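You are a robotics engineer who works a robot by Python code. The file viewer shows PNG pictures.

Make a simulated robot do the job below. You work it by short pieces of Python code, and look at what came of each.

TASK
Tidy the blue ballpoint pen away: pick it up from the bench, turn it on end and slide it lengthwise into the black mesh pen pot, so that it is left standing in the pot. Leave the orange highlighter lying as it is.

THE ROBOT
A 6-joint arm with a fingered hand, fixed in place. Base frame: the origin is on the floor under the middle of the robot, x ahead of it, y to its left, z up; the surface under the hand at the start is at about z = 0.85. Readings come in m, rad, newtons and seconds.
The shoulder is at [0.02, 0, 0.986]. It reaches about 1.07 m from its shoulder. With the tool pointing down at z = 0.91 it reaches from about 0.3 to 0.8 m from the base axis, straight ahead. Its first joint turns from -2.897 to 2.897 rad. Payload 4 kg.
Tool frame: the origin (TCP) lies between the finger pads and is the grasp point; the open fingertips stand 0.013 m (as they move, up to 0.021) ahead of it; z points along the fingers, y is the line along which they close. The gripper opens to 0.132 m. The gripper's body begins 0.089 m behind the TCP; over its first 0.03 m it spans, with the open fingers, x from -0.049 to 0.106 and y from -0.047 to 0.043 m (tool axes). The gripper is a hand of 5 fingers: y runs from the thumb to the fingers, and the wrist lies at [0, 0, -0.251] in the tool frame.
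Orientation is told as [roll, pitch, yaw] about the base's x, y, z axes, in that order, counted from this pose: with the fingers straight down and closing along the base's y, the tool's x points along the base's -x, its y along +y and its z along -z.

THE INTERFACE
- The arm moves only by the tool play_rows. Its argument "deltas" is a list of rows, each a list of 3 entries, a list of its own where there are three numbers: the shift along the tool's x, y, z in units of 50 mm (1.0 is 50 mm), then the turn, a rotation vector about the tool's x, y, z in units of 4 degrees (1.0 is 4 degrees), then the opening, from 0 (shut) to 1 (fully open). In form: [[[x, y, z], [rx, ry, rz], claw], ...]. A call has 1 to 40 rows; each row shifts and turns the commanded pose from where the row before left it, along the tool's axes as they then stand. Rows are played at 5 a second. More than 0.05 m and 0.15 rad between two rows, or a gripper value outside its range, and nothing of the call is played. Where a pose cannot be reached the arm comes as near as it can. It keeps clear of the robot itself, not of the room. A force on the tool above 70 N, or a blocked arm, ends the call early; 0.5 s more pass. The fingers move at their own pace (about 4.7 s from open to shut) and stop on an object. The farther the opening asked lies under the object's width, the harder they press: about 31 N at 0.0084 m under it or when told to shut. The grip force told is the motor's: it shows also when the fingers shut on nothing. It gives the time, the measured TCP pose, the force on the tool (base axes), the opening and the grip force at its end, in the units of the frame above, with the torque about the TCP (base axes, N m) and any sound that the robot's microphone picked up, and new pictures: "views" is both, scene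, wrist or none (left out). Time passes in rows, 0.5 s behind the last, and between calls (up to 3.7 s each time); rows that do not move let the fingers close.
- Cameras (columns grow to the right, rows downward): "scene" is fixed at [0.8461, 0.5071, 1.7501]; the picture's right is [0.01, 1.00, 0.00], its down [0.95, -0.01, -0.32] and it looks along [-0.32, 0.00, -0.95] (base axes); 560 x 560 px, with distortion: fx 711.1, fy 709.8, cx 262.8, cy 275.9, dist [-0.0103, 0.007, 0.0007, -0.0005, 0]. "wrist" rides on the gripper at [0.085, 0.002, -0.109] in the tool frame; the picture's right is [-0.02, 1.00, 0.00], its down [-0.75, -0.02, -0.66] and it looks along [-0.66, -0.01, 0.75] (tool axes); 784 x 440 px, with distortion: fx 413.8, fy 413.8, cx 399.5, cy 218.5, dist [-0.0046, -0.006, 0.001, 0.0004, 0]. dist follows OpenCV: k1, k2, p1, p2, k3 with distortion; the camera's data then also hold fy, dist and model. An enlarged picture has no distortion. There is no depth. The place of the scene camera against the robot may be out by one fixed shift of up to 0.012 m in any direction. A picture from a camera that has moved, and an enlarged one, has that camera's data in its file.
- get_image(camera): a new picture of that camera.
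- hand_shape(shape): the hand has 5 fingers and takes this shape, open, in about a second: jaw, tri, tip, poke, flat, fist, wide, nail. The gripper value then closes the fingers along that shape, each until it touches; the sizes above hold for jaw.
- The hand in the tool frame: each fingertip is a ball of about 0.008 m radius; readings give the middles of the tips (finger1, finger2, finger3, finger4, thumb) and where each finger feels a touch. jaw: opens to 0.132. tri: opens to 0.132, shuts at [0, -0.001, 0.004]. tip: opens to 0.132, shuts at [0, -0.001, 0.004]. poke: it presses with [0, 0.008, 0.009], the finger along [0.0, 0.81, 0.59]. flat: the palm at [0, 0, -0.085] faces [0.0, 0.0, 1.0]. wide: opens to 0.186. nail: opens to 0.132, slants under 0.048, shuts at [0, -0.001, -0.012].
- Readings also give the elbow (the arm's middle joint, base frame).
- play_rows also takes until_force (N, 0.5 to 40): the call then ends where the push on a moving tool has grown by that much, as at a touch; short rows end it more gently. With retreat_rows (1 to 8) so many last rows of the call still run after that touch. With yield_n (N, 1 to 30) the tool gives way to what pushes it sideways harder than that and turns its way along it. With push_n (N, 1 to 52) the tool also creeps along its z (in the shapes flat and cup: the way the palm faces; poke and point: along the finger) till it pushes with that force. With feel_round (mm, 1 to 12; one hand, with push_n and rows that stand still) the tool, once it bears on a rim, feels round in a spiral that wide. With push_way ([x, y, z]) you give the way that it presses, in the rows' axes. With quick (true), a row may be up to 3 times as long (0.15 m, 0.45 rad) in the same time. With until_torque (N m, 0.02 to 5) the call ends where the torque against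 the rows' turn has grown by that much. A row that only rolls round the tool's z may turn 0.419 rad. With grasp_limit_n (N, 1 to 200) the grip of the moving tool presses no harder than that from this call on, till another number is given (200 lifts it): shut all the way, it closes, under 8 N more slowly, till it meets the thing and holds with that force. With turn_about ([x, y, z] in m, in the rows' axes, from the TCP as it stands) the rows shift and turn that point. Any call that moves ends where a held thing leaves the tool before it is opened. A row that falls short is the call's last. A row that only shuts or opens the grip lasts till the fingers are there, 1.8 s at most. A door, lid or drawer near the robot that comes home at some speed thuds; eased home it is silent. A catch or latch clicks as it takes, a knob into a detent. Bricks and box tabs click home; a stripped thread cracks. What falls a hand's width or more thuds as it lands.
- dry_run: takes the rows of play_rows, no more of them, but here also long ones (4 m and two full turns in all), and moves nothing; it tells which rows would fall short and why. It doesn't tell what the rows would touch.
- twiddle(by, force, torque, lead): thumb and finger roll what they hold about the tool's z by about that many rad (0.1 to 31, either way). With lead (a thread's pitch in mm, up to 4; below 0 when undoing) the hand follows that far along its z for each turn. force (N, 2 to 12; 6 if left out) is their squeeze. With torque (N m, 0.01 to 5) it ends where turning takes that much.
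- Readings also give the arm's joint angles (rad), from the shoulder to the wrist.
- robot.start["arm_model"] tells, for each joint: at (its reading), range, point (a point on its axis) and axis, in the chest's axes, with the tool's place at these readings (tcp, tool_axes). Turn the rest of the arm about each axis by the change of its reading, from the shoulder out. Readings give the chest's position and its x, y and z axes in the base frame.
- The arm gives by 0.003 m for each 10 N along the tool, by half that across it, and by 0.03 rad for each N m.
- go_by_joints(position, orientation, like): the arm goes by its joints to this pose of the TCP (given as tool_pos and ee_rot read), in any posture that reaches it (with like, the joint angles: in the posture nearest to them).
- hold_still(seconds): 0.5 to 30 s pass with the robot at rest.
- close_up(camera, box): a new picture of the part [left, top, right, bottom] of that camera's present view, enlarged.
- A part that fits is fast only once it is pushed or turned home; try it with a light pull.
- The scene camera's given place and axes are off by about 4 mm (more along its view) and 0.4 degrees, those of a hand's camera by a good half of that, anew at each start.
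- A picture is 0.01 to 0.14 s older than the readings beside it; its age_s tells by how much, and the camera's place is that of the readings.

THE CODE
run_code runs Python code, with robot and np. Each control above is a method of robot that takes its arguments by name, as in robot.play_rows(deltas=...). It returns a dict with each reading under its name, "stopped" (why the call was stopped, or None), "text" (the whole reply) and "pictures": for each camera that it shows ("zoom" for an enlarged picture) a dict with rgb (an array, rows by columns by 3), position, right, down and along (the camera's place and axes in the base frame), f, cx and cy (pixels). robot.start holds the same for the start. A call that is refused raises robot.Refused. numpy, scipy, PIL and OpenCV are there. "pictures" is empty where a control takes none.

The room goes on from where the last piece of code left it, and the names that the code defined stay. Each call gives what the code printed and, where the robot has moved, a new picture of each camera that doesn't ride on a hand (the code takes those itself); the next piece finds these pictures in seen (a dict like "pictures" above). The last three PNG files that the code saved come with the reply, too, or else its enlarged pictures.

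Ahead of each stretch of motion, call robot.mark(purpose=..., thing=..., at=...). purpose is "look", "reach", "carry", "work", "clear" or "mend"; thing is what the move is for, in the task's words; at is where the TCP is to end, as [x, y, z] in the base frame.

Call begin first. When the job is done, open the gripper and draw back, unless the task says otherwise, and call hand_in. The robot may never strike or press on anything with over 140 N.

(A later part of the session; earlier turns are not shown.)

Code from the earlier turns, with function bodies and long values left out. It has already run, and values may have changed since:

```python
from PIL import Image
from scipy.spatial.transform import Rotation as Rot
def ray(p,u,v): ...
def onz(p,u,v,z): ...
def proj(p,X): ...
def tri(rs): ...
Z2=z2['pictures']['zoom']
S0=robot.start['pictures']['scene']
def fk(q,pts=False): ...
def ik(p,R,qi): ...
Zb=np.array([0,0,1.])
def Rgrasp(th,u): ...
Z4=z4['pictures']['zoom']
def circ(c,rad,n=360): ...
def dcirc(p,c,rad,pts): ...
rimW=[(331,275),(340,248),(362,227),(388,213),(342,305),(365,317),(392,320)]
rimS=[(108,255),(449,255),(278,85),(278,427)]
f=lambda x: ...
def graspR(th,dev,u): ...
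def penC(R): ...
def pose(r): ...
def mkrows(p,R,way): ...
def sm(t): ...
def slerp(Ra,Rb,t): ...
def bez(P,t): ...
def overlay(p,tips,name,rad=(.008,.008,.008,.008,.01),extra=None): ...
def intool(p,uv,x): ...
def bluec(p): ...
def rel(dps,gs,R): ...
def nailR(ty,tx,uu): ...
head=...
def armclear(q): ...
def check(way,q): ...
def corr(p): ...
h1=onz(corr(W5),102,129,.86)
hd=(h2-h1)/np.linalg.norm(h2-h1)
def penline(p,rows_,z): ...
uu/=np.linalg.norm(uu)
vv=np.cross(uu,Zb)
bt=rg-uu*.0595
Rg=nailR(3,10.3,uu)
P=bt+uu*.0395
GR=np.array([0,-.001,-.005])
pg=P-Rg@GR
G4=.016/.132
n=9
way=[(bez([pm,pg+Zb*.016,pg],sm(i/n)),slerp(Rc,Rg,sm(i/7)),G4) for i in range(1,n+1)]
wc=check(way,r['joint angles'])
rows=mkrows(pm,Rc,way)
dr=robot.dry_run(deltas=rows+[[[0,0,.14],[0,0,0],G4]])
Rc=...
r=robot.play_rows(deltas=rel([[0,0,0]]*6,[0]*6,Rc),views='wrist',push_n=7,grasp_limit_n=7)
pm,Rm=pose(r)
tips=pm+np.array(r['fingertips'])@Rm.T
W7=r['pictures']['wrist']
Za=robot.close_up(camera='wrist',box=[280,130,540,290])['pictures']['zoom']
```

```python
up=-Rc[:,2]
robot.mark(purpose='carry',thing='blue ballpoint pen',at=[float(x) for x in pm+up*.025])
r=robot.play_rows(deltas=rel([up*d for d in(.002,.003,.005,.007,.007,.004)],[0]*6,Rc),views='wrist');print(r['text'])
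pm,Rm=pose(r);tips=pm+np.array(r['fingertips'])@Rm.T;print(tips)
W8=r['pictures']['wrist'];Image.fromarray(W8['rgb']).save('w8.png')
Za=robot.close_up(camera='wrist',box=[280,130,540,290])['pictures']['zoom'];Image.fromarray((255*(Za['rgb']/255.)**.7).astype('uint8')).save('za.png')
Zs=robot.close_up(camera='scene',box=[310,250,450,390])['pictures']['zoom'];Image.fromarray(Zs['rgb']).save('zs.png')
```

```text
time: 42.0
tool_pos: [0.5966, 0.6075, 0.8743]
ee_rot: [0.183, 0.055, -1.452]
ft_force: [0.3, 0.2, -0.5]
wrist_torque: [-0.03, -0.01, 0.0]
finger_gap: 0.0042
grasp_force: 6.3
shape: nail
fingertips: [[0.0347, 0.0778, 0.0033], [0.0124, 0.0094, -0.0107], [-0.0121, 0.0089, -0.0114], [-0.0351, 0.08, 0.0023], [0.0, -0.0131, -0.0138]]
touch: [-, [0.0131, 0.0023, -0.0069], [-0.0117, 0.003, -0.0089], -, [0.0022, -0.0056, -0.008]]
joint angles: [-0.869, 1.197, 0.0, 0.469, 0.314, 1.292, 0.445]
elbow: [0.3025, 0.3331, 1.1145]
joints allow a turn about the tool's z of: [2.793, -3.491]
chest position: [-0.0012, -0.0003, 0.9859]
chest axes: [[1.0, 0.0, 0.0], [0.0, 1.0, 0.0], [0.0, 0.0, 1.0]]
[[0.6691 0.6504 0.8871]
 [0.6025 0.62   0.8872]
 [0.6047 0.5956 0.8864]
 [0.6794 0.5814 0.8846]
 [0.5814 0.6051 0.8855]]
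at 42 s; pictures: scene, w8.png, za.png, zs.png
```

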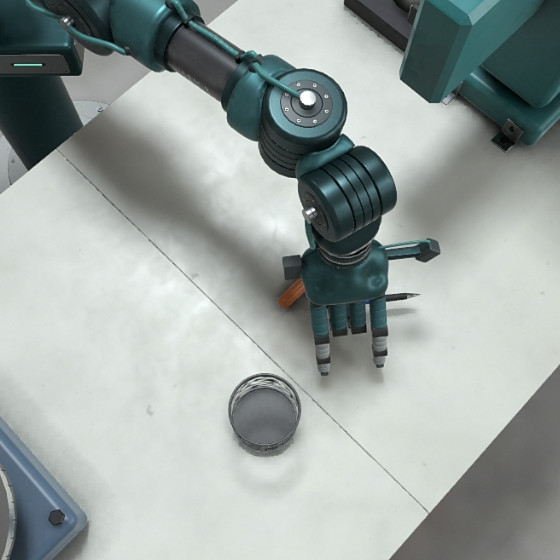

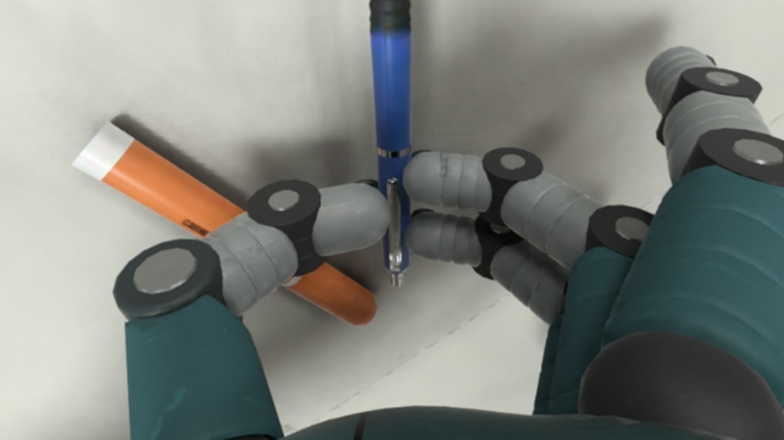

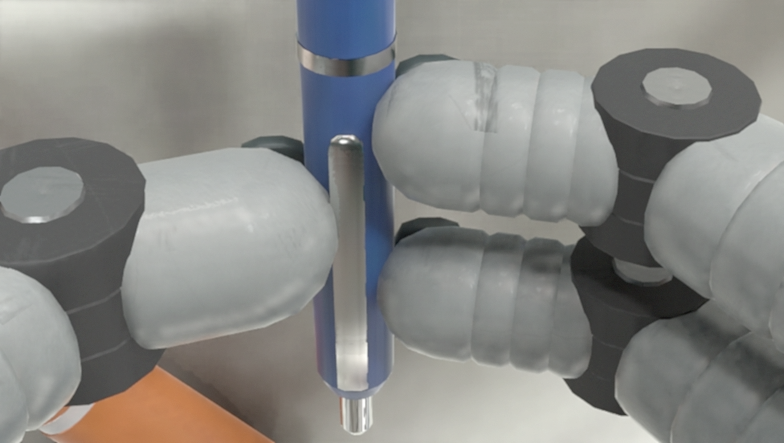

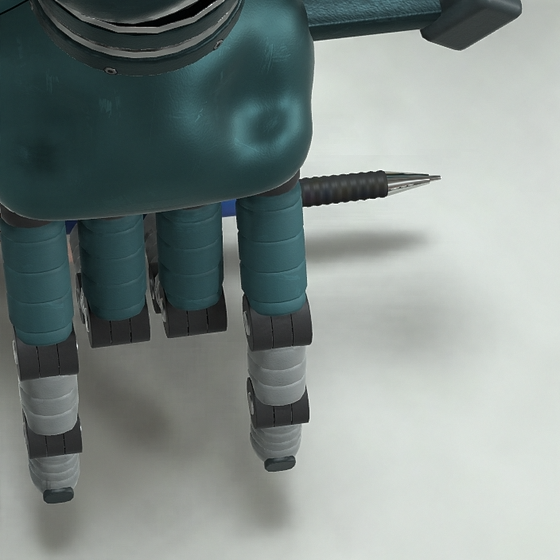

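```python
def scorr(p):
    q=dict(p);q['position']=p['position']+np.array([.004,-.001,0]);return q
def tool(X): return Rm.T@(X-pm)
def intoolz(p,uv,z):
    o,d=ray(p,*uv);o=Rm.T@(o-pm);d=Rm.T@d;return o+d*(z-o[2])/d[2]
print([intoolz(corr(W8),uv,-.005) for uv in((396,284),(394,150),(390,27))])
for z in(-.012,-.005,.002):print(intoolz(scorr(Zs),(441,177),z))
f=lambda x:np.r_[dcirc(corr(Z4),x[:3],x[3],rimW),dcirc(scorr(Z2),x[:3],x[3],rimS)]
from scipy.optimize import minimize
s=minimize(lambda x:(f(x)**2).sum(),[.735,.509,.944,.0412],method='Nelder-Mead',options=dict(initial_simplex=np.array([.735,.509,.944,.0412])+np.r_[np.zeros((1,4)),np.eye(4)*.002],xatol=1e-5));print('rim',s.x,f(s.x))
POT=np.array([.735,.509,.945])
def seg(a,b,rad,n=5): return [np.r_[np.array(a)+(np.array(b)-np.array(a))*t,rad] for t in np.linspace(0,1,n)]
def chain(P,rad): return sum([seg(a,b,rad) for a,b in zip(P[:-1],P[1:])],[])
parts={'pen':seg([-.04,-.002,-.005],[.103,-.004,-.005],.0055,15),
 'thumb':chain([[0,-.013,-.013],[0,-.034,-.02],[0,-.051,-.052],[0,-.033,-.095]],.013),
 'f23':sum([chain([[x,.009,-.011],[x,.031,-.019],[x,.049,-.049],[x,.033,-.095]],.012) for x in(.012,-.012)],[]),
 'f14':sum([chain([[x,y,z],[x,.062,-.05],[x,.033,-.095]],.011) for x in(.035,-.035) for y,z in((.078,.003),(.103,-.012))],[]),
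 'palm':[np.array([x,y,z,.025]) for x in(-.03,0,.03) for y in(-.025,.025) for z in(-.11,-.13)]+seg([0,0,-.15],[0,0,-.25],.05)+[np.array([-.055,0,-.13,.022])],
 'cam':seg([.04,0,-.13],[.09,0,-.115],.024)}
parts={k:np.array(v) for k,v in parts.items()}
def clear(p,R):
    out={}
    for k,S in parts.items():
        X=p+S[:,:3]@R.T;rad=S[:,3]
        dr_=np.linalg.norm(X[:,:2]-POT[:2],axis=1)
        pot=np.hypot(dr_-.039,np.maximum(X[:,2]-POT[2]+.002,0))-.0025-rad
        t_=np.clip((X-h1)@hd,0,.128);hl=np.linalg.norm(X-h1-np.outer(t_,hd),axis=1)-.009-rad
        out[k]=[pot.min(),(X[:,2]-rad-.8495).min(),hl.min(),(np.linalg.norm(X[:,None]-head,axis=2).min(1)-rad).min()]
    return out
def potR(hdg,al):
    h=np.array([np.cos(np.radians(hdg)),np.sin(np.radians(hdg)),0]);al=np.radians(al)
    z=h*np.cos(al)-Zb*np.sin(al);x=-Zb*np.cos(al)-h*np.sin(al);return np.stack([x,np.cross(z,x),z],1),h
qn,_=ik(pm,Rc,r['joint angles'])
for hdg in(0,10,20,30):
    R,h=potR(hdg,13)
    for z in(1.085,.968):
        p_=np.r_[POT[:2]+.018*h[:2],z];print(hdg,z,ik(p_,R,[-.7,.6,0,1.6,0,-.4,-1.3]))
print({k:np.round(v,3) for k,v in clear(p_,R).items()})
```

```text
[array([-0.0409, -0.0031, -0.005 ]), array([ 0.0197, -0.002 , -0.005 ]), array([ 0.0539, -0.002 , -0.005 ])]
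[ 0.1013  0.0015 -0.012 ]
[ 0.1029 -0.0019 -0.005 ]
[ 0.1045 -0.0053  0.002 ]
rim [0.7351 0.5084 0.9454 0.0416] [1.2503 3.19   3.4778 3.3787 4.1748 5.0174 4.7842 4.4244 0.781  1.5171 3.6822]
0 1.085 (array([-0.8973,  0.9137,  0.    ,  1.0558,  0.8664, -0.0286, -1.2623]), np.float64(1.1157119888755879e-13))
0 0.968 (array([-0.8987,  1.0408,  0.    ,  1.1481,  0.8844, -0.169 , -1.0928]), np.float64(1.7818854741741742e-13))
10 1.085 (array([-0.8379,  0.8181,  0.    ,  1.2467,  0.6541, -0.1667, -1.2702]), np.float64(4.758704084650806e-13))
10 0.968 (array([-0.8416,  0.958 ,  0.    ,  1.3233,  0.6924, -0.3349, -1.1294]), np.float64(5.1328376867505554e-12))
20 1.085 (array([-0.7617,  0.7549,  0.    ,  1.3635,  0.4183, -0.2761, -1.352 ]), np.float64(2.2699706180765726e-11))
20 0.968 (array([-0.7665,  0.9   ,  0.    ,  1.4359,  0.4596, -0.472 , -1.2501]), np.float64(2.9947249875453387e-10))
30 1.085 (array([-0.6712,  0.7214,  0.    ,  1.4216,  0.1527, -0.3393, -1.4862]), np.float64(4.0859777617231654e-11))
30 0.968 (array([-0.6738,  0.8672,  0.    ,  1.4942,  0.1724, -0.5545, -1.4454]), np.float64(2.2453221319905143e-14))
{'pen': array([0.02 , 0.014, 0.126, 0.346]), 'thumb': array([0.014, 0.108, 0.16 , 0.343]), 'f23': array([0.005, 0.097, 0.114, 0.285]), 'f14': array([0.018, 0.073, 0.093, 0.27 ]), 'palm': array([0.036, 0.089, 0.089, 0.247]), 'cam': array([0.049, 0.033, 0.066, 0.312])}
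at 42 s; pictures: none, as the robot has not moved
```

```python
TIP=np.array([.103,-.002,-.005]);POT=np.array([.735,.5087,.945])
Rp,h=potR(15,12);dn=Rp[:,0]
entry=POT+.007*h-.006*Rp[:,1]
def tcp_at(depth): return entry+dn*depth-Rp@TIP
pre=tcp_at(-.028)
qb,e=ik(pre,Rp,[-.8,.8,0,1.3,.5,-.2,-1.3]);print(pre,qb,e)
N=30;way=[]
for i in range(1,N+1):
    t_=sm(i/N);tr=sm((i-2)/(N-4))
    pj,Ri=fk(qn+(qb-qn)*tr)
    pi_=bez([pm,pm+[-.005,-.03,.10],pre+[-.05,.02,.035],pre-dn*.035,pre],t_)
    way.append((pi_,Ri,0))
q=qn.copy()
for p_,R,g in way:
    q,e=ik(p_,R,q);c=clear(p_,R);M=np.array(list(c.values()))
    print(p_,q,round(e,4),M.min(0).round(3),'pen',np.round(c['pen'][:3],3),'arm',armclear(q).round(3))
rows=mkrows(pm,Rc,way)
print(max(np.linalg.norm(x[0]) for x in rows),max(np.linalg.norm(x[1]) for x in rows)*np.radians(4))
print(robot.dry_run(deltas=mkrows(pm,Rc,way+[(tcp_at(.085),Rp,0)]))['text'])
for d in(.06,.07,.075,.08,.085,.09):
    print(d,tcp_at(d),(entry+dn*d),{k:np.round(v[:2],3).tolist() for k,v in clear(tcp_at(d),Rp).items()})
```

```text
[0.7738 0.515  1.0721] [-0.7795  0.8347  0.      1.2557  0.5223 -0.244  -1.3148] 9.232906525649679e-09
[0.5965 0.6071 0.8756] [-0.8727  1.2183  0.      0.4164  0.3623  1.3254  0.4029] 0.0 [0.029 0.023 0.021 0.068] pen [0.102 0.023 0.024] arm 0.037
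[0.5965 0.606  0.8794] [-0.8723  1.2125  0.      0.4188  0.367   1.3287  0.3977] 0.0 [0.028 0.027 0.023 0.067] pen [0.101 0.027 0.025] arm 0.037
[0.5967 0.6041 0.8856] [-0.87    1.1895  0.      0.4533  0.3531  1.3129  0.4034] 0.0 [0.027 0.033 0.026 0.064] pen [0.1   0.033 0.028] arm 0.038
[0.5975 0.6015 0.8941] [-0.8675  1.152   0.      0.5146  0.3338  1.2761  0.4028] 0.0 [0.026 0.042 0.032 0.06 ] pen [0.098 0.042 0.034] arm 0.035
[0.5993 0.5983 0.9047] [-0.8662  1.1114  0.      0.5778  0.3273  1.232   0.3796] 0.0 [0.025 0.052 0.04  0.057] pen [0.094 0.052 0.042] arm 0.031
[0.6025 0.5944 0.9173] [-0.8656  1.0706  0.      0.6373  0.3318  1.184   0.3358] 0.0 [0.026 0.064 0.05  0.052] pen [0.088 0.065 0.053] arm 0.026
[0.6074 0.5899 0.9316] [-0.8649  1.031   0.      0.6905  0.3444  1.1337  0.2746] 0.0 [0.029 0.078 0.062 0.048] pen [0.081 0.08  0.067] arm 0.022
[0.6141 0.5849 0.9472] [-0.8636  0.9939  0.      0.7366  0.362   1.0816  0.1993] 0.0 [0.033 0.092 0.075 0.045] pen [0.071 0.096 0.084] arm 0.021
[0.6226 0.5795 0.9638] [-0.8614  0.9597  0.      0.7757  0.3822  1.0278  0.1126] 0.0 [0.046 0.107 0.09  0.045] pen [0.064 0.11  0.103] arm 0.021
[0.633  0.5737 0.9808] [-0.858   0.9291  0.      0.8084  0.4031  0.9716  0.0171] 0.0 [0.061 0.122 0.105 0.047] pen [0.061 0.123 0.122] arm 0.023
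[0.6449 0.5677 0.9979] [-0.8534  0.9022  0.      0.8362  0.4227  0.9124 -0.0846] 0.0 [0.066 0.134 0.12  0.051] pen [0.066 0.134 0.14 ] arm 0.027
[0.658  0.5617 1.0146] [-0.8475  0.8789  0.      0.8607  0.4398  0.8493 -0.1901] 0.0 [0.077 0.144 0.136 0.056] pen [0.077 0.144 0.15 ] arm 0.032
[0.6719 0.5557 1.0302] [-0.8406  0.8591  0.      0.8838  0.4536  0.7818 -0.2972] 0.0 [0.087 0.152 0.153 0.062] pen [0.09  0.152 0.156] arm 0.038
[0.6861 0.5499 1.0445] [-0.8329  0.8426  0.      0.9072  0.4638  0.7092 -0.4043] 0.0 [0.09  0.157 0.16  0.069] pen [0.099 0.157 0.16 ] arm 0.045
[0.7002 0.5444 1.057 ] [-0.8248  0.8291  0.      0.932   0.4708  0.6317 -0.5097] 0.0 [0.096 0.161 0.164 0.076] pen [0.102 0.161 0.164] arm 0.052
[0.7137 0.5392 1.0675] [-0.8167  0.8185  0.      0.959   0.4751  0.5495 -0.6123] 0.0 [0.1   0.162 0.165 0.083] pen [0.1   0.162 0.165] arm 0.059
[0.7263 0.5346 1.0759] [-0.8089  0.8105  0.      0.9884  0.4778  0.4635 -0.7113] 0.0 [0.092 0.161 0.165 0.091] pen [0.092 0.161 0.165] arm 0.067
[0.7376 0.5304 1.082 ] [-0.8017  0.8052  0.      1.0198  0.4797  0.375  -0.8057] 0.0 [0.079 0.159 0.166 0.099] pen [0.079 0.159 0.166] arm 0.075
[0.7474 0.5268 1.0861] [-0.7954  0.8024  0.      1.0524  0.4816  0.2857 -0.8947] 0.0 [0.067 0.155 0.167 0.106] pen [0.067 0.155 0.167] arm 0.082
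[0.7555 0.5238 1.0883] [-0.79    0.802   0.      1.0853  0.484   0.1972 -0.9775] 0.0 [0.057 0.151 0.169 0.114] pen [0.057 0.151 0.169] arm 0.09
[0.762  0.5214 1.0889] [-0.7858  0.8038  0.      1.1174  0.4874  0.1118 -1.0533] 0.0 [0.05  0.146 0.167 0.122] pen [0.05  0.146 0.171] arm 0.098
[0.7669 0.5194 1.088 ] [-0.7826  0.8073  0.      1.1476  0.4919  0.0313 -1.1211] 0.0 [0.047 0.141 0.16  0.13 ] pen [0.047 0.141 0.174] arm 0.105
[0.7704 0.5179 1.0862] [-0.7804  0.8121  0.      1.1752  0.4974 -0.0421 -1.1801] 0.0 [0.046 0.136 0.153 0.137] pen [0.046 0.136 0.177] arm 0.112
[0.7726 0.5168 1.0837] [-0.7792  0.8175  0.      1.1995  0.5035 -0.1066 -1.2295] 0.0 [0.045 0.132 0.147 0.143] pen [0.045 0.132 0.18 ] arm 0.118
[0.7738 0.5161 1.081 ] [-0.7787  0.823   0.      1.2198  0.5097 -0.1603 -1.2685] 0.0 [0.042 0.127 0.142 0.149] pen [0.042 0.127 0.182] arm 0.123
[0.7743 0.5156 1.0782] [-0.7787  0.8279  0.      1.2358  0.5153 -0.2016 -1.2965] 0.0 [0.037 0.124 0.138 0.153] pen [0.037 0.124 0.183] arm 0.126
[0.7743 0.5153 1.0758] [-0.7789  0.8316  0.      1.2469  0.5195 -0.2288 -1.3129] 0.0 [0.033 0.121 0.135 0.156] pen [0.033 0.121 0.183] arm 0.127
[0.7741 0.5151 1.0738] [-0.7792  0.8336  0.      1.2526  0.5216 -0.2405 -1.317 ] 0.0 [0.031 0.119 0.133 0.157] pen [0.031 0.119 0.183] arm 0.127
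[0.7739 0.515  1.0725] [-0.7794  0.8344  0.      1.2549  0.5221 -0.2431 -1.3154] 0.0 [0.03  0.118 0.132 0.158] pen [0.03  0.118 0.182] arm 0.127
[0.7738 0.515  1.0721] [-0.7795  0.8347  0.      1.2557  0.5223 -0.244  -1.3148] 0.0 [0.03  0.117 0.132 0.158] pen [0.03  0.117 0.181] arm 0.127
0.4400977107438214 0.12170761267440791
every row is in reach
fingertips at the last pose, as now bent (base frame): [[0.726, 0.584, 0.925], [0.735, 0.515, 0.95], [0.74, 0.516, 0.974], [0.74, 0.589, 0.993], [0.741, 0.494, 0.963]]
0.06 [0.7562 0.5102 0.986 ] [0.7313 0.5015 0.8863] {'pen': [0.021, 0.031], 'thumb': [0.032, 0.126], 'f23': [0.023, 0.115], 'f14': [0.017, 0.091], 'palm': [0.04, 0.105], 'cam': [0.045, 0.048]}
0.07 [0.7541 0.5097 0.9762] [0.7293 0.5009 0.8765] {'pen': [0.02, 0.022], 'thumb': [0.022, 0.116], 'f23': [0.013, 0.105], 'f14': [0.015, 0.081], 'palm': [0.037, 0.095], 'cam': [0.047, 0.039]}
0.075 [0.7531 0.5094 0.9713] [0.7283 0.5007 0.8716] {'pen': [0.019, 0.017], 'thumb': [0.017, 0.112], 'f23': [0.008, 0.1], 'f14': [0.015, 0.076], 'palm': [0.036, 0.09], 'cam': [0.048, 0.034]}
0.08 [0.7521 0.5092 0.9665] [0.7272 0.5004 0.8667] {'pen': [0.018, 0.012], 'thumb': [0.012, 0.107], 'f23': [0.004, 0.096], 'f14': [0.015, 0.071], 'palm': [0.035, 0.085], 'cam': [0.049, 0.029]}
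0.085 [0.7511 0.5089 0.9616] [0.7262 0.5001 0.8619] {'pen': [0.018, 0.007], 'thumb': [0.007, 0.102], 'f23': [-0.001, 0.091], 'f14': [0.015, 0.066], 'palm': [0.035, 0.081], 'cam': [0.05, 0.024]}
0.09 [0.7501 0.5086 0.9567] [0.7252 0.4999 0.857 ] {'pen': [0.017, 0.002], 'thumb': [0.002, 0.097], 'f23': [-0.006, 0.086], 'f14': [0.015, 0.061], 'palm': [0.035, 0.076], 'cam': [0.051, 0.019]}
at 42 s; pictures: scene
```

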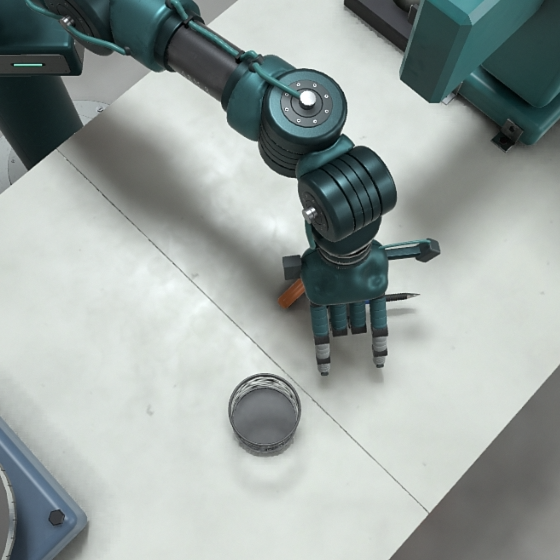

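```python
N=30;way=[]
for i in range(1,N+1):
    t_=sm(i/N);tr=sm(i/(N-2))
    pj,Ri=fk(qn+(qb-qn)*tr)
    pi_=bez([pm,pm+[.005,-.03,.075],pre+[-.05,.01,.02],pre-dn*.03,pre],t_)
    way.append((pi_,Ri,0))
q=qn.copy();W=[]
for p_,R,g in way:
    q,e=ik(p_,R,q);c=clear(p_,R);M=np.array(list(c.values()));W.append(np.r_[M.min(0),armclear(q),-e])
W=np.array(W);print(W.min(0),W[:,4].round(3))
rows=mkrows(pm,Rc,way);dr=robot.dry_run(deltas=rows);print(dr['text'])
if 'every row' in dr['text'] and W[:,:4].min()>.018 and W[:,4].min()>.033:
    robot.mark(purpose='carry',thing='blue ballpoint pen',at=[float(x) for x in pre])
    r=robot.play_rows(deltas=rows,views='wrist');print(r['text']);pc,Rc=way[-1][:2]
    pm,Rm=pose(r);tips=pm+np.array(r['fingertips'])@Rm.T;print(pm-pc,Rot.from_matrix(Rm@Rc.T).as_rotvec())
    W9=r['pictures']['wrist'];Image.fromarray(W9['rgb']).save('w9.png')
    Zs=robot.close_up(camera='scene',box=[175,320,355,500])['pictures']['zoom'];overlay(scorr(Zs),tips,'zs.png',extra=[pm+Rm@TIP])
```

```text
[ 0.0297  0.0228  0.0202  0.0529  0.0273 -0.    ] [0.038 0.039 0.038 0.035 0.032 0.029 0.027 0.028 0.03  0.033 0.038 0.043 0.05  0.056 0.063 0.07  0.077 0.083 0.09  0.097 0.103 0.109 0.115 0.121
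 0.125 0.126 0.127 0.127 0.127 0.127]
every row is in reach
fingertips at the last pose, as now bent (base frame): [[0.748, 0.59, 1.035], [0.757, 0.521, 1.061], [0.762, 0.523, 1.084], [0.762, 0.595, 1.104], [0.763, 0.5, 1.073]]
at 42 s; pictures: scene
```

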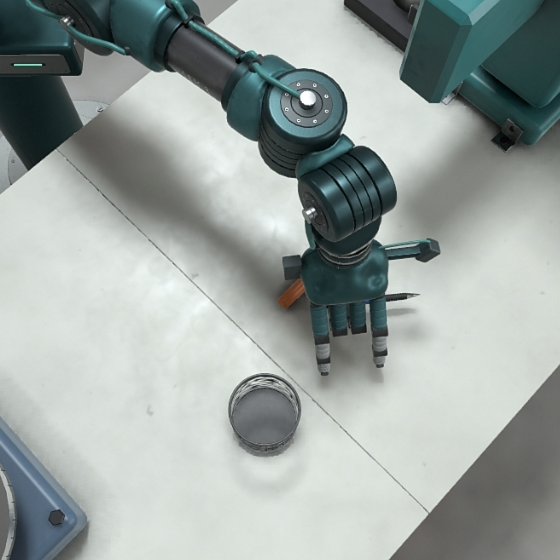

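```python
parts['f14']=np.array(sum([chain([[x,y,z],[x,.062,-.05],[x,.033,-.095]],.011) for x in(.035,-.035) for y,z in((.078,.003),(.09,-.004))],[]))
def mkway(c1):
    return [(bez([pm,pm+c1,pre+[-.05,.0,.02],pre-dn*.03,pre],sm(i/N)),fk(qn+(qb-qn)*sm(i/(N-2)))[1],0) for i in range(1,N+1)]
def evalway(way):
    q=qn.copy();W=[]
    for p_,R,g in way:
        q,e=ik(p_,R,q);c=clear(p_,R);M=np.array(list(c.values()));W.append(np.r_[M.min(0),armclear(q),-e])
    return np.array(W).min(0)
for c1 in([.005,-.05,.075],[.015,-.05,.075],[.015,-.06,.085],[.025,-.06,.085],[.01,-.07,.09]):
    print(c1,evalway(mkway(c1)))
```

```text
[0.005, -0.05, 0.075] [ 0.0253  0.0228  0.02    0.0588  0.0332 -0.    ]
[0.015, -0.05, 0.075] [ 0.0235  0.0228  0.0201  0.0604  0.0349 -0.    ]
[0.015, -0.06, 0.085] [ 0.021   0.0229  0.0201  0.0613  0.0354 -0.    ]
[0.025, -0.06, 0.085] [ 0.0192  0.0229  0.0202  0.0628  0.0369 -0.    ]
[0.01, -0.07, 0.09] [ 0.0196  0.023   0.0201  0.0617  0.0359 -0.    ]
at 42 s; pictures: none, as the robot has not moved
```

```python
way=mkway([.015,-.05,.075]);rows=mkrows(pm,Rc,way);dr=robot.dry_run(deltas=rows);print(dr['text'])
if 'every row' in dr['text']:
    robot.mark(purpose='carry',thing='blue ballpoint pen',at=[float(x) for x in pre])
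    r=robot.play_rows(deltas=rows,views='wrist');print(r['text']);pc,Rc=way[-1][:2]
    pm,Rm=pose(r);tips=pm+np.array(r['fingertips'])@Rm.T;print(pm-pc,Rot.from_matrix(Rm@Rc.T).as_rotvec())
    W9=r['pictures']['wrist'];Image.fromarray(W9['rgb']).save('w9.png')
    Zs=robot.close_up(camera='scene',box=[175,320,355,500])['pictures']['zoom'];overlay(scorr(Zs),tips,'zs.png',extra=[pm+Rm@TIP])
```

```text
every row is in reach
fingertips at the last pose, as now bent (base frame): [[0.748, 0.59, 1.035], [0.758, 0.521, 1.061], [0.762, 0.523, 1.084], [0.762, 0.595, 1.104], [0.763, 0.5, 1.073]]
time: 48.1
tool_pos: [0.772, 0.516, 1.0704]
ee_rot: [0.011, -1.359, 0.25]
ft_force: [0.3, -0.8, -0.3]
wrist_torque: [0.05, -0.05, 0.0]
finger_gap: 0.0026
grasp_force: 6.6
shape: nail
fingertips: [[0.0347, 0.0778, 0.0033], [0.0124, 0.0094, -0.0107], [-0.012, 0.0092, -0.0101], [-0.0349, 0.0776, 0.0031], [-0.0001, -0.0132, -0.013]]
touch: [-, [0.0117, 0.0028, -0.0066], [-0.0122, 0.0029, -0.0082], -, [0.0006, -0.006, -0.0068]]
joint angles: [-0.784, 0.838, 0.0, 1.253, 0.529, -0.241, -1.309]
elbow: [0.2798, 0.2542, 1.2581]
joints allow a turn about the tool's z of: [4.189, -1.571]
chest position: [-0.0012, -0.0003, 0.9859]
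chest axes: [[1.0, 0.0, 0.0], [0.0, 1.0, 0.0], [0.0, 0.0, 1.0]]
[-0.0018  0.001  -0.0017] [ 0.0016  0.0029 -0.001 ]
at 48 s; pictures: scene, w9.png, zs.png
```

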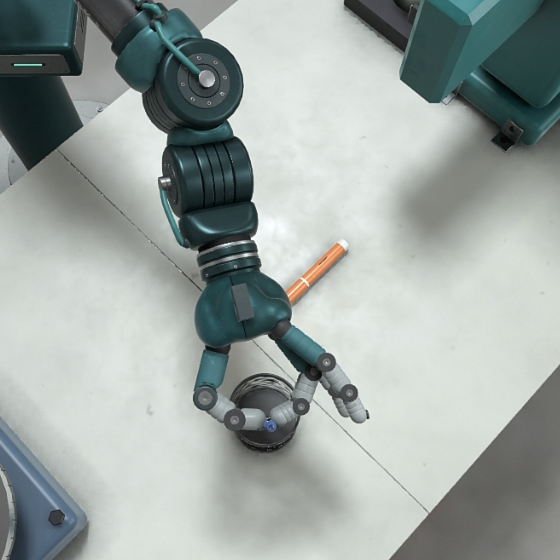

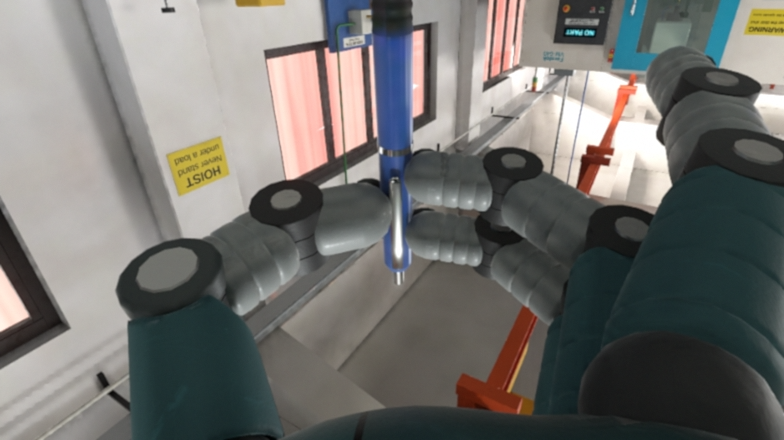

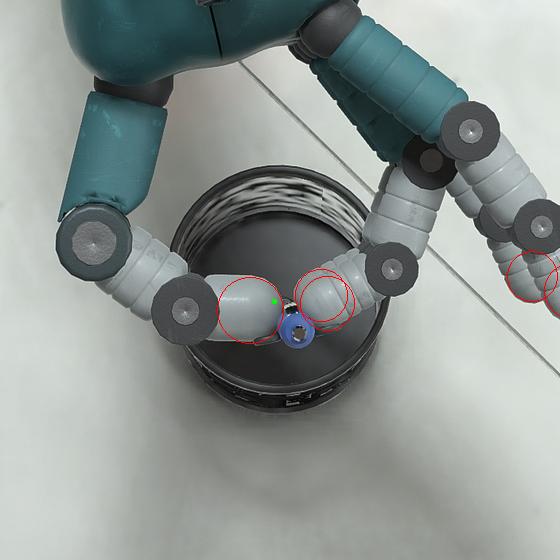

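```python
n=12
way=[(tcp_at(-.028+.098*sm(i/n)),Rp,0) for i in range(1,n+1)]
robot.mark(purpose='carry',thing='blue ballpoint pen',at=[float(x) for x in tcp_at(.082)])
r=robot.play_rows(deltas=mkrows(pc,Rc,way),views='wrist');print(r['text']);pc,Rc=way[-1][:2]
pm,Rm=pose(r);tips=pm+np.array(r['fingertips'])@Rm.T;print(pm-pc,pm+Rm@TIP)
W9=r['pictures']['wrist'];overlay(corr(W9),[],'w9.png',extra=circ(POT,.041,40))
Zs=robot.close_up(camera='scene',box=[175,320,355,500])['pictures']['zoom'];overlay(scorr(Zs),[],'zs.png',extra=[pm+Rm@TIP])
Za=robot.close_up(camera='wrist',box=[190,0,650,260])['pictures']['zoom'];Image.fromarray(Za['rgb']).save('za.png')
```

```text
time: 51.0
tool_pos: [0.7541, 0.5117, 0.9736]
ee_rot: [0.011, -1.359, 0.25]
ft_force: [0.2, -0.6, 0.0]
wrist_torque: [0.0, -0.01, 0.02]
finger_gap: 0.0026
grasp_force: 7.0
shape: nail
fingertips: [[0.0347, 0.0778, 0.0033], [0.0124, 0.0094, -0.0107], [-0.012, 0.0092, -0.0101], [-0.0349, 0.0776, 0.0031], [-0.0001, -0.0132, -0.013]]
touch: [-, [0.0123, 0.0032, -0.0078], [-0.0124, 0.0034, -0.0076], -, [0.0017, -0.006, -0.0061]]
joint angles: [-0.806, 0.92, 0.0, 1.393, 0.592, -0.422, -1.175]
elbow: [0.2879, 0.2788, 1.2312]
joints allow a turn about the tool's z of: [4.189, -1.745]
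chest position: [-0.0012, -0.0003, 0.9859]
chest axes: [[1.0, 0.0, 0.0], [0.0, 1.0, 0.0], [0.0, 0.0, 1.0]]
[-0.      0.002  -0.0026] [0.7289 0.5031 0.8739]
at 51 s; pictures: scene, w9.png, zs.png, za.png
```

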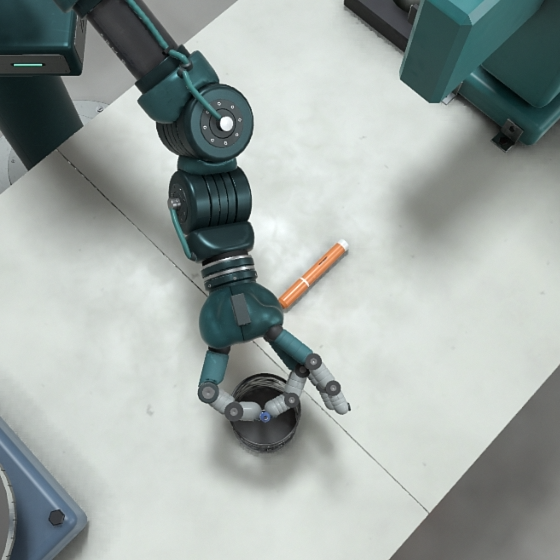

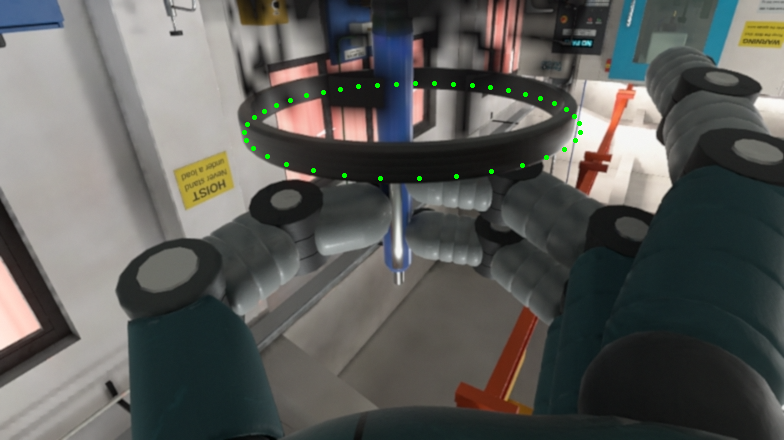

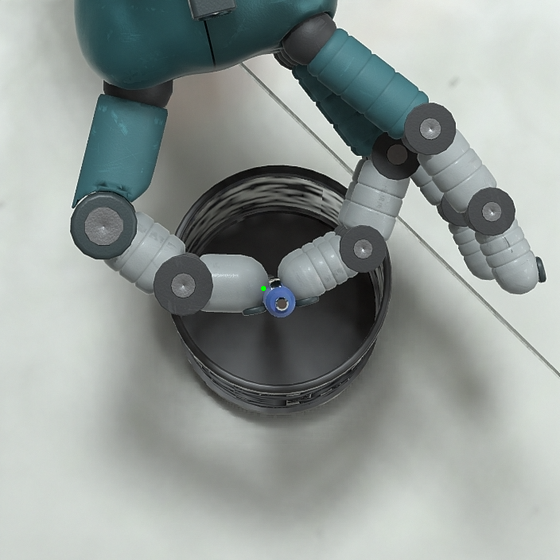

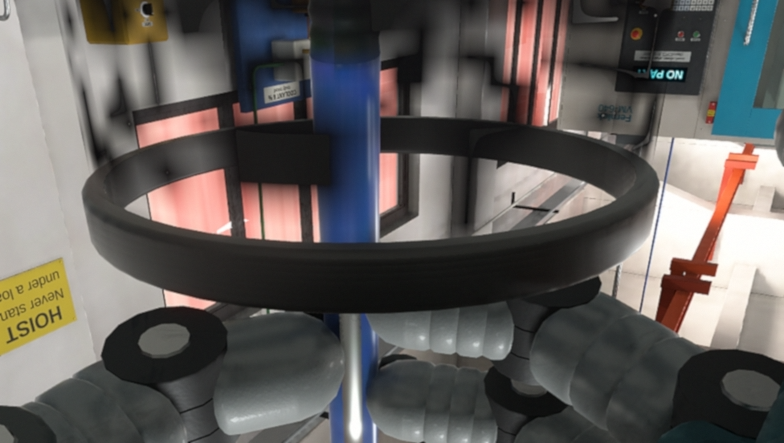

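```python
POT=np.array([.735,.5082,.946])
pp=dict(parts)
pp['thumb']=np.array(sum([chain([[0,-.013-o,-.013],[0,-.034-o,-.02],[0,-.051-o*.8,-.044],[0,-.033,-.095]],.013) for o in(0,.008)],[]))
pp['f23']=np.array(sum([chain([[.012,.009+o,-.011],[.012,.027+o,-.019],[.012,.044+o*.8,-.044],[.012,.033,-.095]],.0115) for o in(0,.008)],[]))
parts=pp
def cand(x):
    R=Rp@Rot.from_rotvec([0,x[3],x[4]]).as_matrix();return pm+x[:3],R
def cons(x,mx):
    p_,R=cand(x);c=clear(p_,R)
    return np.array([c['thumb'][0]-.003,c['f23'][0]-.003,c['f14'][0]-.008,c['pen'][0]-.008,c['cam'][1]-.02,c['cam'][0]-.02,(p_+R@TIP)[2]-.854,(-R[2,0]-np.cos(np.radians(mx)))*.1])*100
print({k:np.round(v[:2],3).tolist() for k,v in clear(pm,Rm).items()})
sol={}
for mx in(12,15,18,21):
    s=minimize(lambda x:100*(cand(x)[0]+cand(x)[1]@TIP)[2]+3*(x[3]**2+x[4]**2)+300*(x[0]**2+x[1]**2),np.zeros(5),method='SLSQP',constraints=[dict(type='ineq',fun=cons,args=(mx,))])
    p_,R=cand(s.x);sol[mx]=s.x;print(mx,s.x[:3],np.degrees(s.x[3:]),p_+R@TIP,cons(s.x,mx)/100)
```

```text
{'pen': [0.022, 0.019], 'thumb': [0.018, 0.114], 'f23': [0.009, 0.103], 'f14': [0.016, 0.078], 'palm': [0.035, 0.093], 'cam': [0.047, 0.036]}
12 [ 0.0055 -0.0089 -0.0115] [-1.2135  5.2973] [0.7344 0.5038 0.8621] [ 0.     -0.      0.      0.0044  0.0021  0.0219  0.0081 -0.    ]
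15 [ 0.0055 -0.0089 -0.0118] [-0.4527  5.0897] [0.7332 0.5031 0.8621] [-0.     -0.      0.      0.0043  0.0035  0.0228  0.0081  0.001 ]
18 [ 0.0055 -0.0089 -0.0118] [-0.4514  5.0894] [0.7332 0.5031 0.8621] [-0.     -0.      0.      0.0043  0.0035  0.0228  0.0081  0.0025]
21 [ 0.0055 -0.0089 -0.0118] [-0.4514  5.0894] [0.7332 0.5031 0.8621] [-0.     -0.      0.      0.0043  0.0035  0.0228  0.0081  0.0042]
at 51 s; pictures: none, as the robot has not moved
```

```python
x=np.array([.001,-.005,-.0088,0,np.radians(2.5)]);print(cons(x,20)/100)
_,Re=cand(x);pe=pc+x[:3];n=5
way=[(pc+(pe-pc)*sm(i/n),slerp(Rc,Re,sm(i/n)),0) for i in range(1,n+1)]
robot.mark(purpose='carry',thing='blue ballpoint pen',at=[float(v) for v in pe])
r=robot.play_rows(deltas=mkrows(pc,Rc,way),until_force=2);print(r['text'])
if not r['stopped']:
    pc,Rc=pe,Re
    robot.mark(purpose='clear',thing='blue ballpoint pen',at=[float(v) for v in pe])
    r=robot.play_rows(deltas=rel([[0,0,0]]*5,[.03,.06,.10,.14,.17],Rc),views='wrist');print(r['text'])
    pm,Rm=pose(r)
Image.fromarray(robot.get_image(camera='wrist')['pictures']['wrist']['rgb']).save('w9.png')
Zs=robot.close_up(camera='scene',box=[175,320,355,500])['pictures']['zoom'];Image.fromarray(Zs['rgb']).save('zs.png')
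```

```text
[ 0.0044 -0.0001  0.0047  0.0101  0.0073  0.0267  0.0111  0.0038]
time: 52.4
tool_pos: [0.7538, 0.5056, 0.965]
ee_rot: [0.203, -1.358, 0.059]
ft_force: [0.3, 0.4, -0.6]
wrist_torque: [0.0, -0.05, 0.02]
finger_gap: 0.0026
grasp_force: 7.2
shape: nail
fingertips: [[0.0347, 0.0778, 0.0033], [0.0124, 0.0094, -0.0107], [-0.012, 0.0092, -0.0101], [-0.0349, 0.0776, 0.0031], [-0.0001, -0.0132, -0.013]]
touch: [-, [0.0122, 0.0026, -0.0072], [-0.0119, 0.0033, -0.0074], -, [0.0013, -0.0056, -0.0068]]
joint angles: [-0.796, 0.925, 0.0, 1.414, 0.579, -0.454, -1.127]
elbow: [0.294, 0.2781, 1.2255]
joints allow a turn about the tool's z of: [4.014, -1.745]
chest position: [-0.0012, -0.0003, 0.9859]
chest axes: [[1.0, 0.0, 0.0], [0.0, 1.0, 0.0], [0.0, 0.0, 1.0]]
time: 54.6
tool_pos: [0.7538, 0.5057, 0.965]
ee_rot: [0.201, -1.357, 0.061]
ft_force: [-0.9, 0.5, 0.1]
mean force: [-0.2, 0.03, 0.06]
wrist_torque: [-0.01, 0.02, 0.01]
finger_gap: 0.02
grasp_force: 0.0
shape: nail
fingertips: [[0.0347, 0.1031, -0.0128], [0.0118, 0.019, -0.0097], [-0.0128, 0.0183, -0.0113], [-0.035, 0.1035, -0.0121], [0.001, -0.021, -0.013]]
joint angles: [-0.796, 0.925, 0.0, 1.414, 0.579, -0.454, -1.127]
elbow: [0.294, 0.2781, 1.2255]
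joints allow a turn about the tool's z of: [4.014, -1.745]
chest position: [-0.0012, -0.0003, 0.9859]
chest axes: [[1.0, 0.0, 0.0], [0.0, 1.0, 0.0], [0.0, 0.0, 1.0]]
at 55 s; pictures: scene, w9.png, zs.png
```

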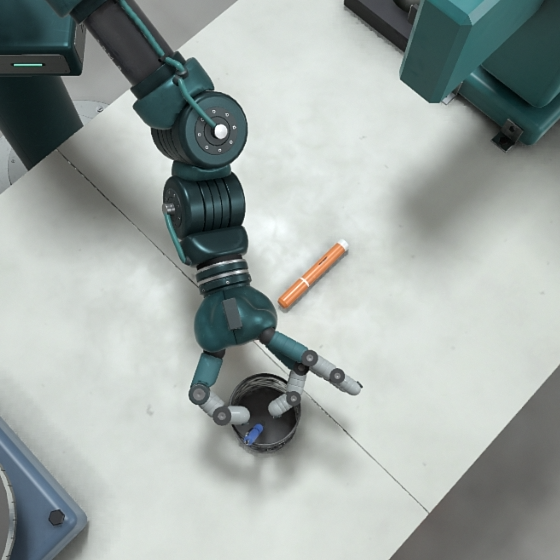

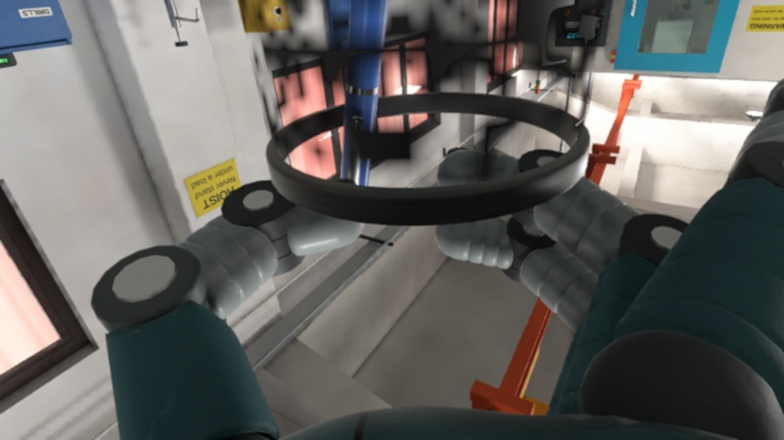

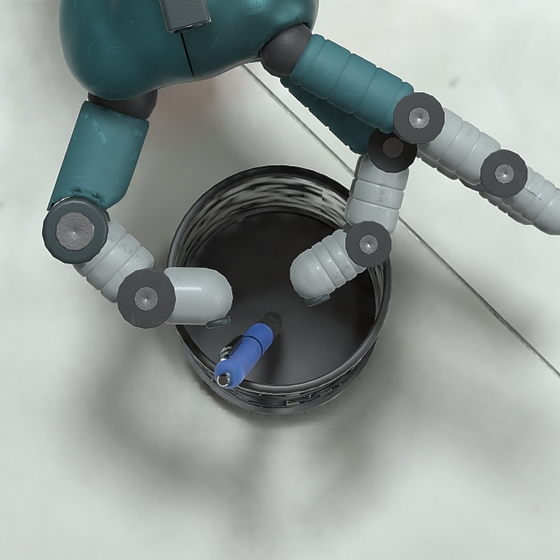

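```python
pe=pc-h*.10+Zb*.12;n=20
way=[(bez([pc,pc+Zb*.07,pe],sm(i/n)),Rc,.17+.83*np.clip((i-2)/(n-2),0,1)) for i in range(1,n+1)]
parts={k:v for k,v in parts.items() if k!='pen'};qn=np.array(r['joint angles'])
ev=evalway(way);print(ev)
rows=mkrows(pc,Rc,way);dr=robot.dry_run(deltas=rows);print(dr['text'])
if 'every row' in dr['text'] and ev[0]>.002 and ev[3:5].min()>.04:
    robot.mark(purpose='clear',thing='blue ballpoint pen',at=[float(v) for v in pe])
    r=robot.play_rows(deltas=rows,views='both');print(r['text'])
    Zs=robot.close_up(camera='scene',box=[205,355,325,475])['pictures']['zoom'];Image.fromarray(Zs['rgb']).save('zs.png')
    S1=r['pictures']['scene']
    def orange(p):
        im=p['rgb'].astype(int);m=(im[...,0]-im[...,2]>70);ys,xs=np.nonzero(m);return xs.mean(),ys.mean(),len(xs)
    print(orange(S0),orange(S1))
```

```text
[ 0.0069  0.0309  0.0446  0.1578  0.1398 -0.    ]
every row is in reach
fingertips at the last pose, as now bent (base frame): [[0.613, 0.576, 1.058], [0.641, 0.495, 1.077], [0.645, 0.495, 1.1], [0.628, 0.577, 1.127], [0.651, 0.456, 1.087]]
time: 59.1
tool_pos: [0.6578, 0.4788, 1.0847]
ee_rot: [0.205, -1.359, 0.052]
ft_force: [0.3, 0.7, -0.6]
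wrist_torque: [0.0, -0.05, -0.01]
finger_gap: 0.0893
grasp_force: 0.1
shape: nail
fingertips: [[0.0347, 0.1031, -0.0128], [0.0122, 0.0547, 0.006], [-0.0118, 0.0542, 0.0065], [-0.035, 0.1035, -0.0121], [-0.0003, -0.0557, 0.0026]]
joint angles: [-0.895, 0.614, 0.0, 1.689, 0.675, -0.384, -1.086]
elbow: [0.2064, 0.2282, 1.3352]
joints allow a turn about the tool's z of: [4.014, -1.92]
chest position: [-0.0012, -0.0003, 0.9859]
chest axes: [[1.0, 0.0, 0.0], [0.0, 1.0, 0.0], [0.0, 0.0, 1.0]]
(np.float64(310.9494623655914), np.float64(275.1752688172043), 930) (np.float64(314.20580474934036), np.float64(272.65435356200527), 379)
at 59 s; pictures: scene, zs.png
```

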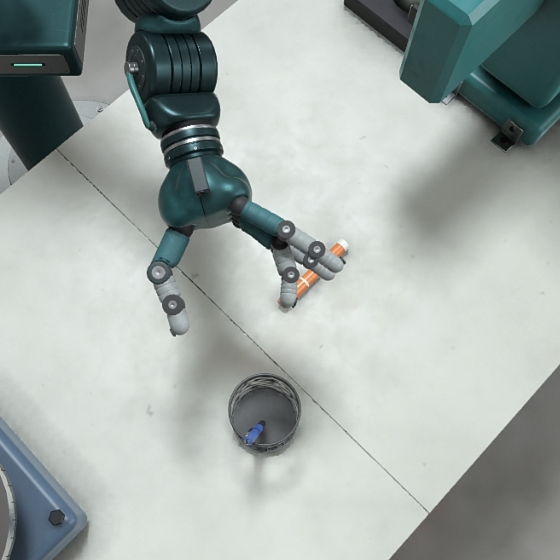

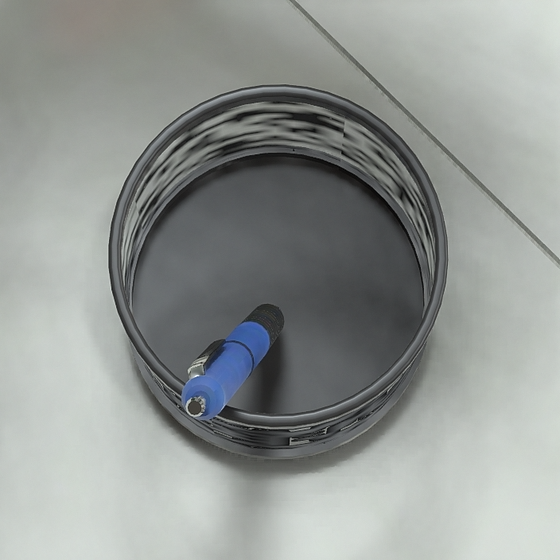

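Request:
hand_in()

```text
Handed in.
```

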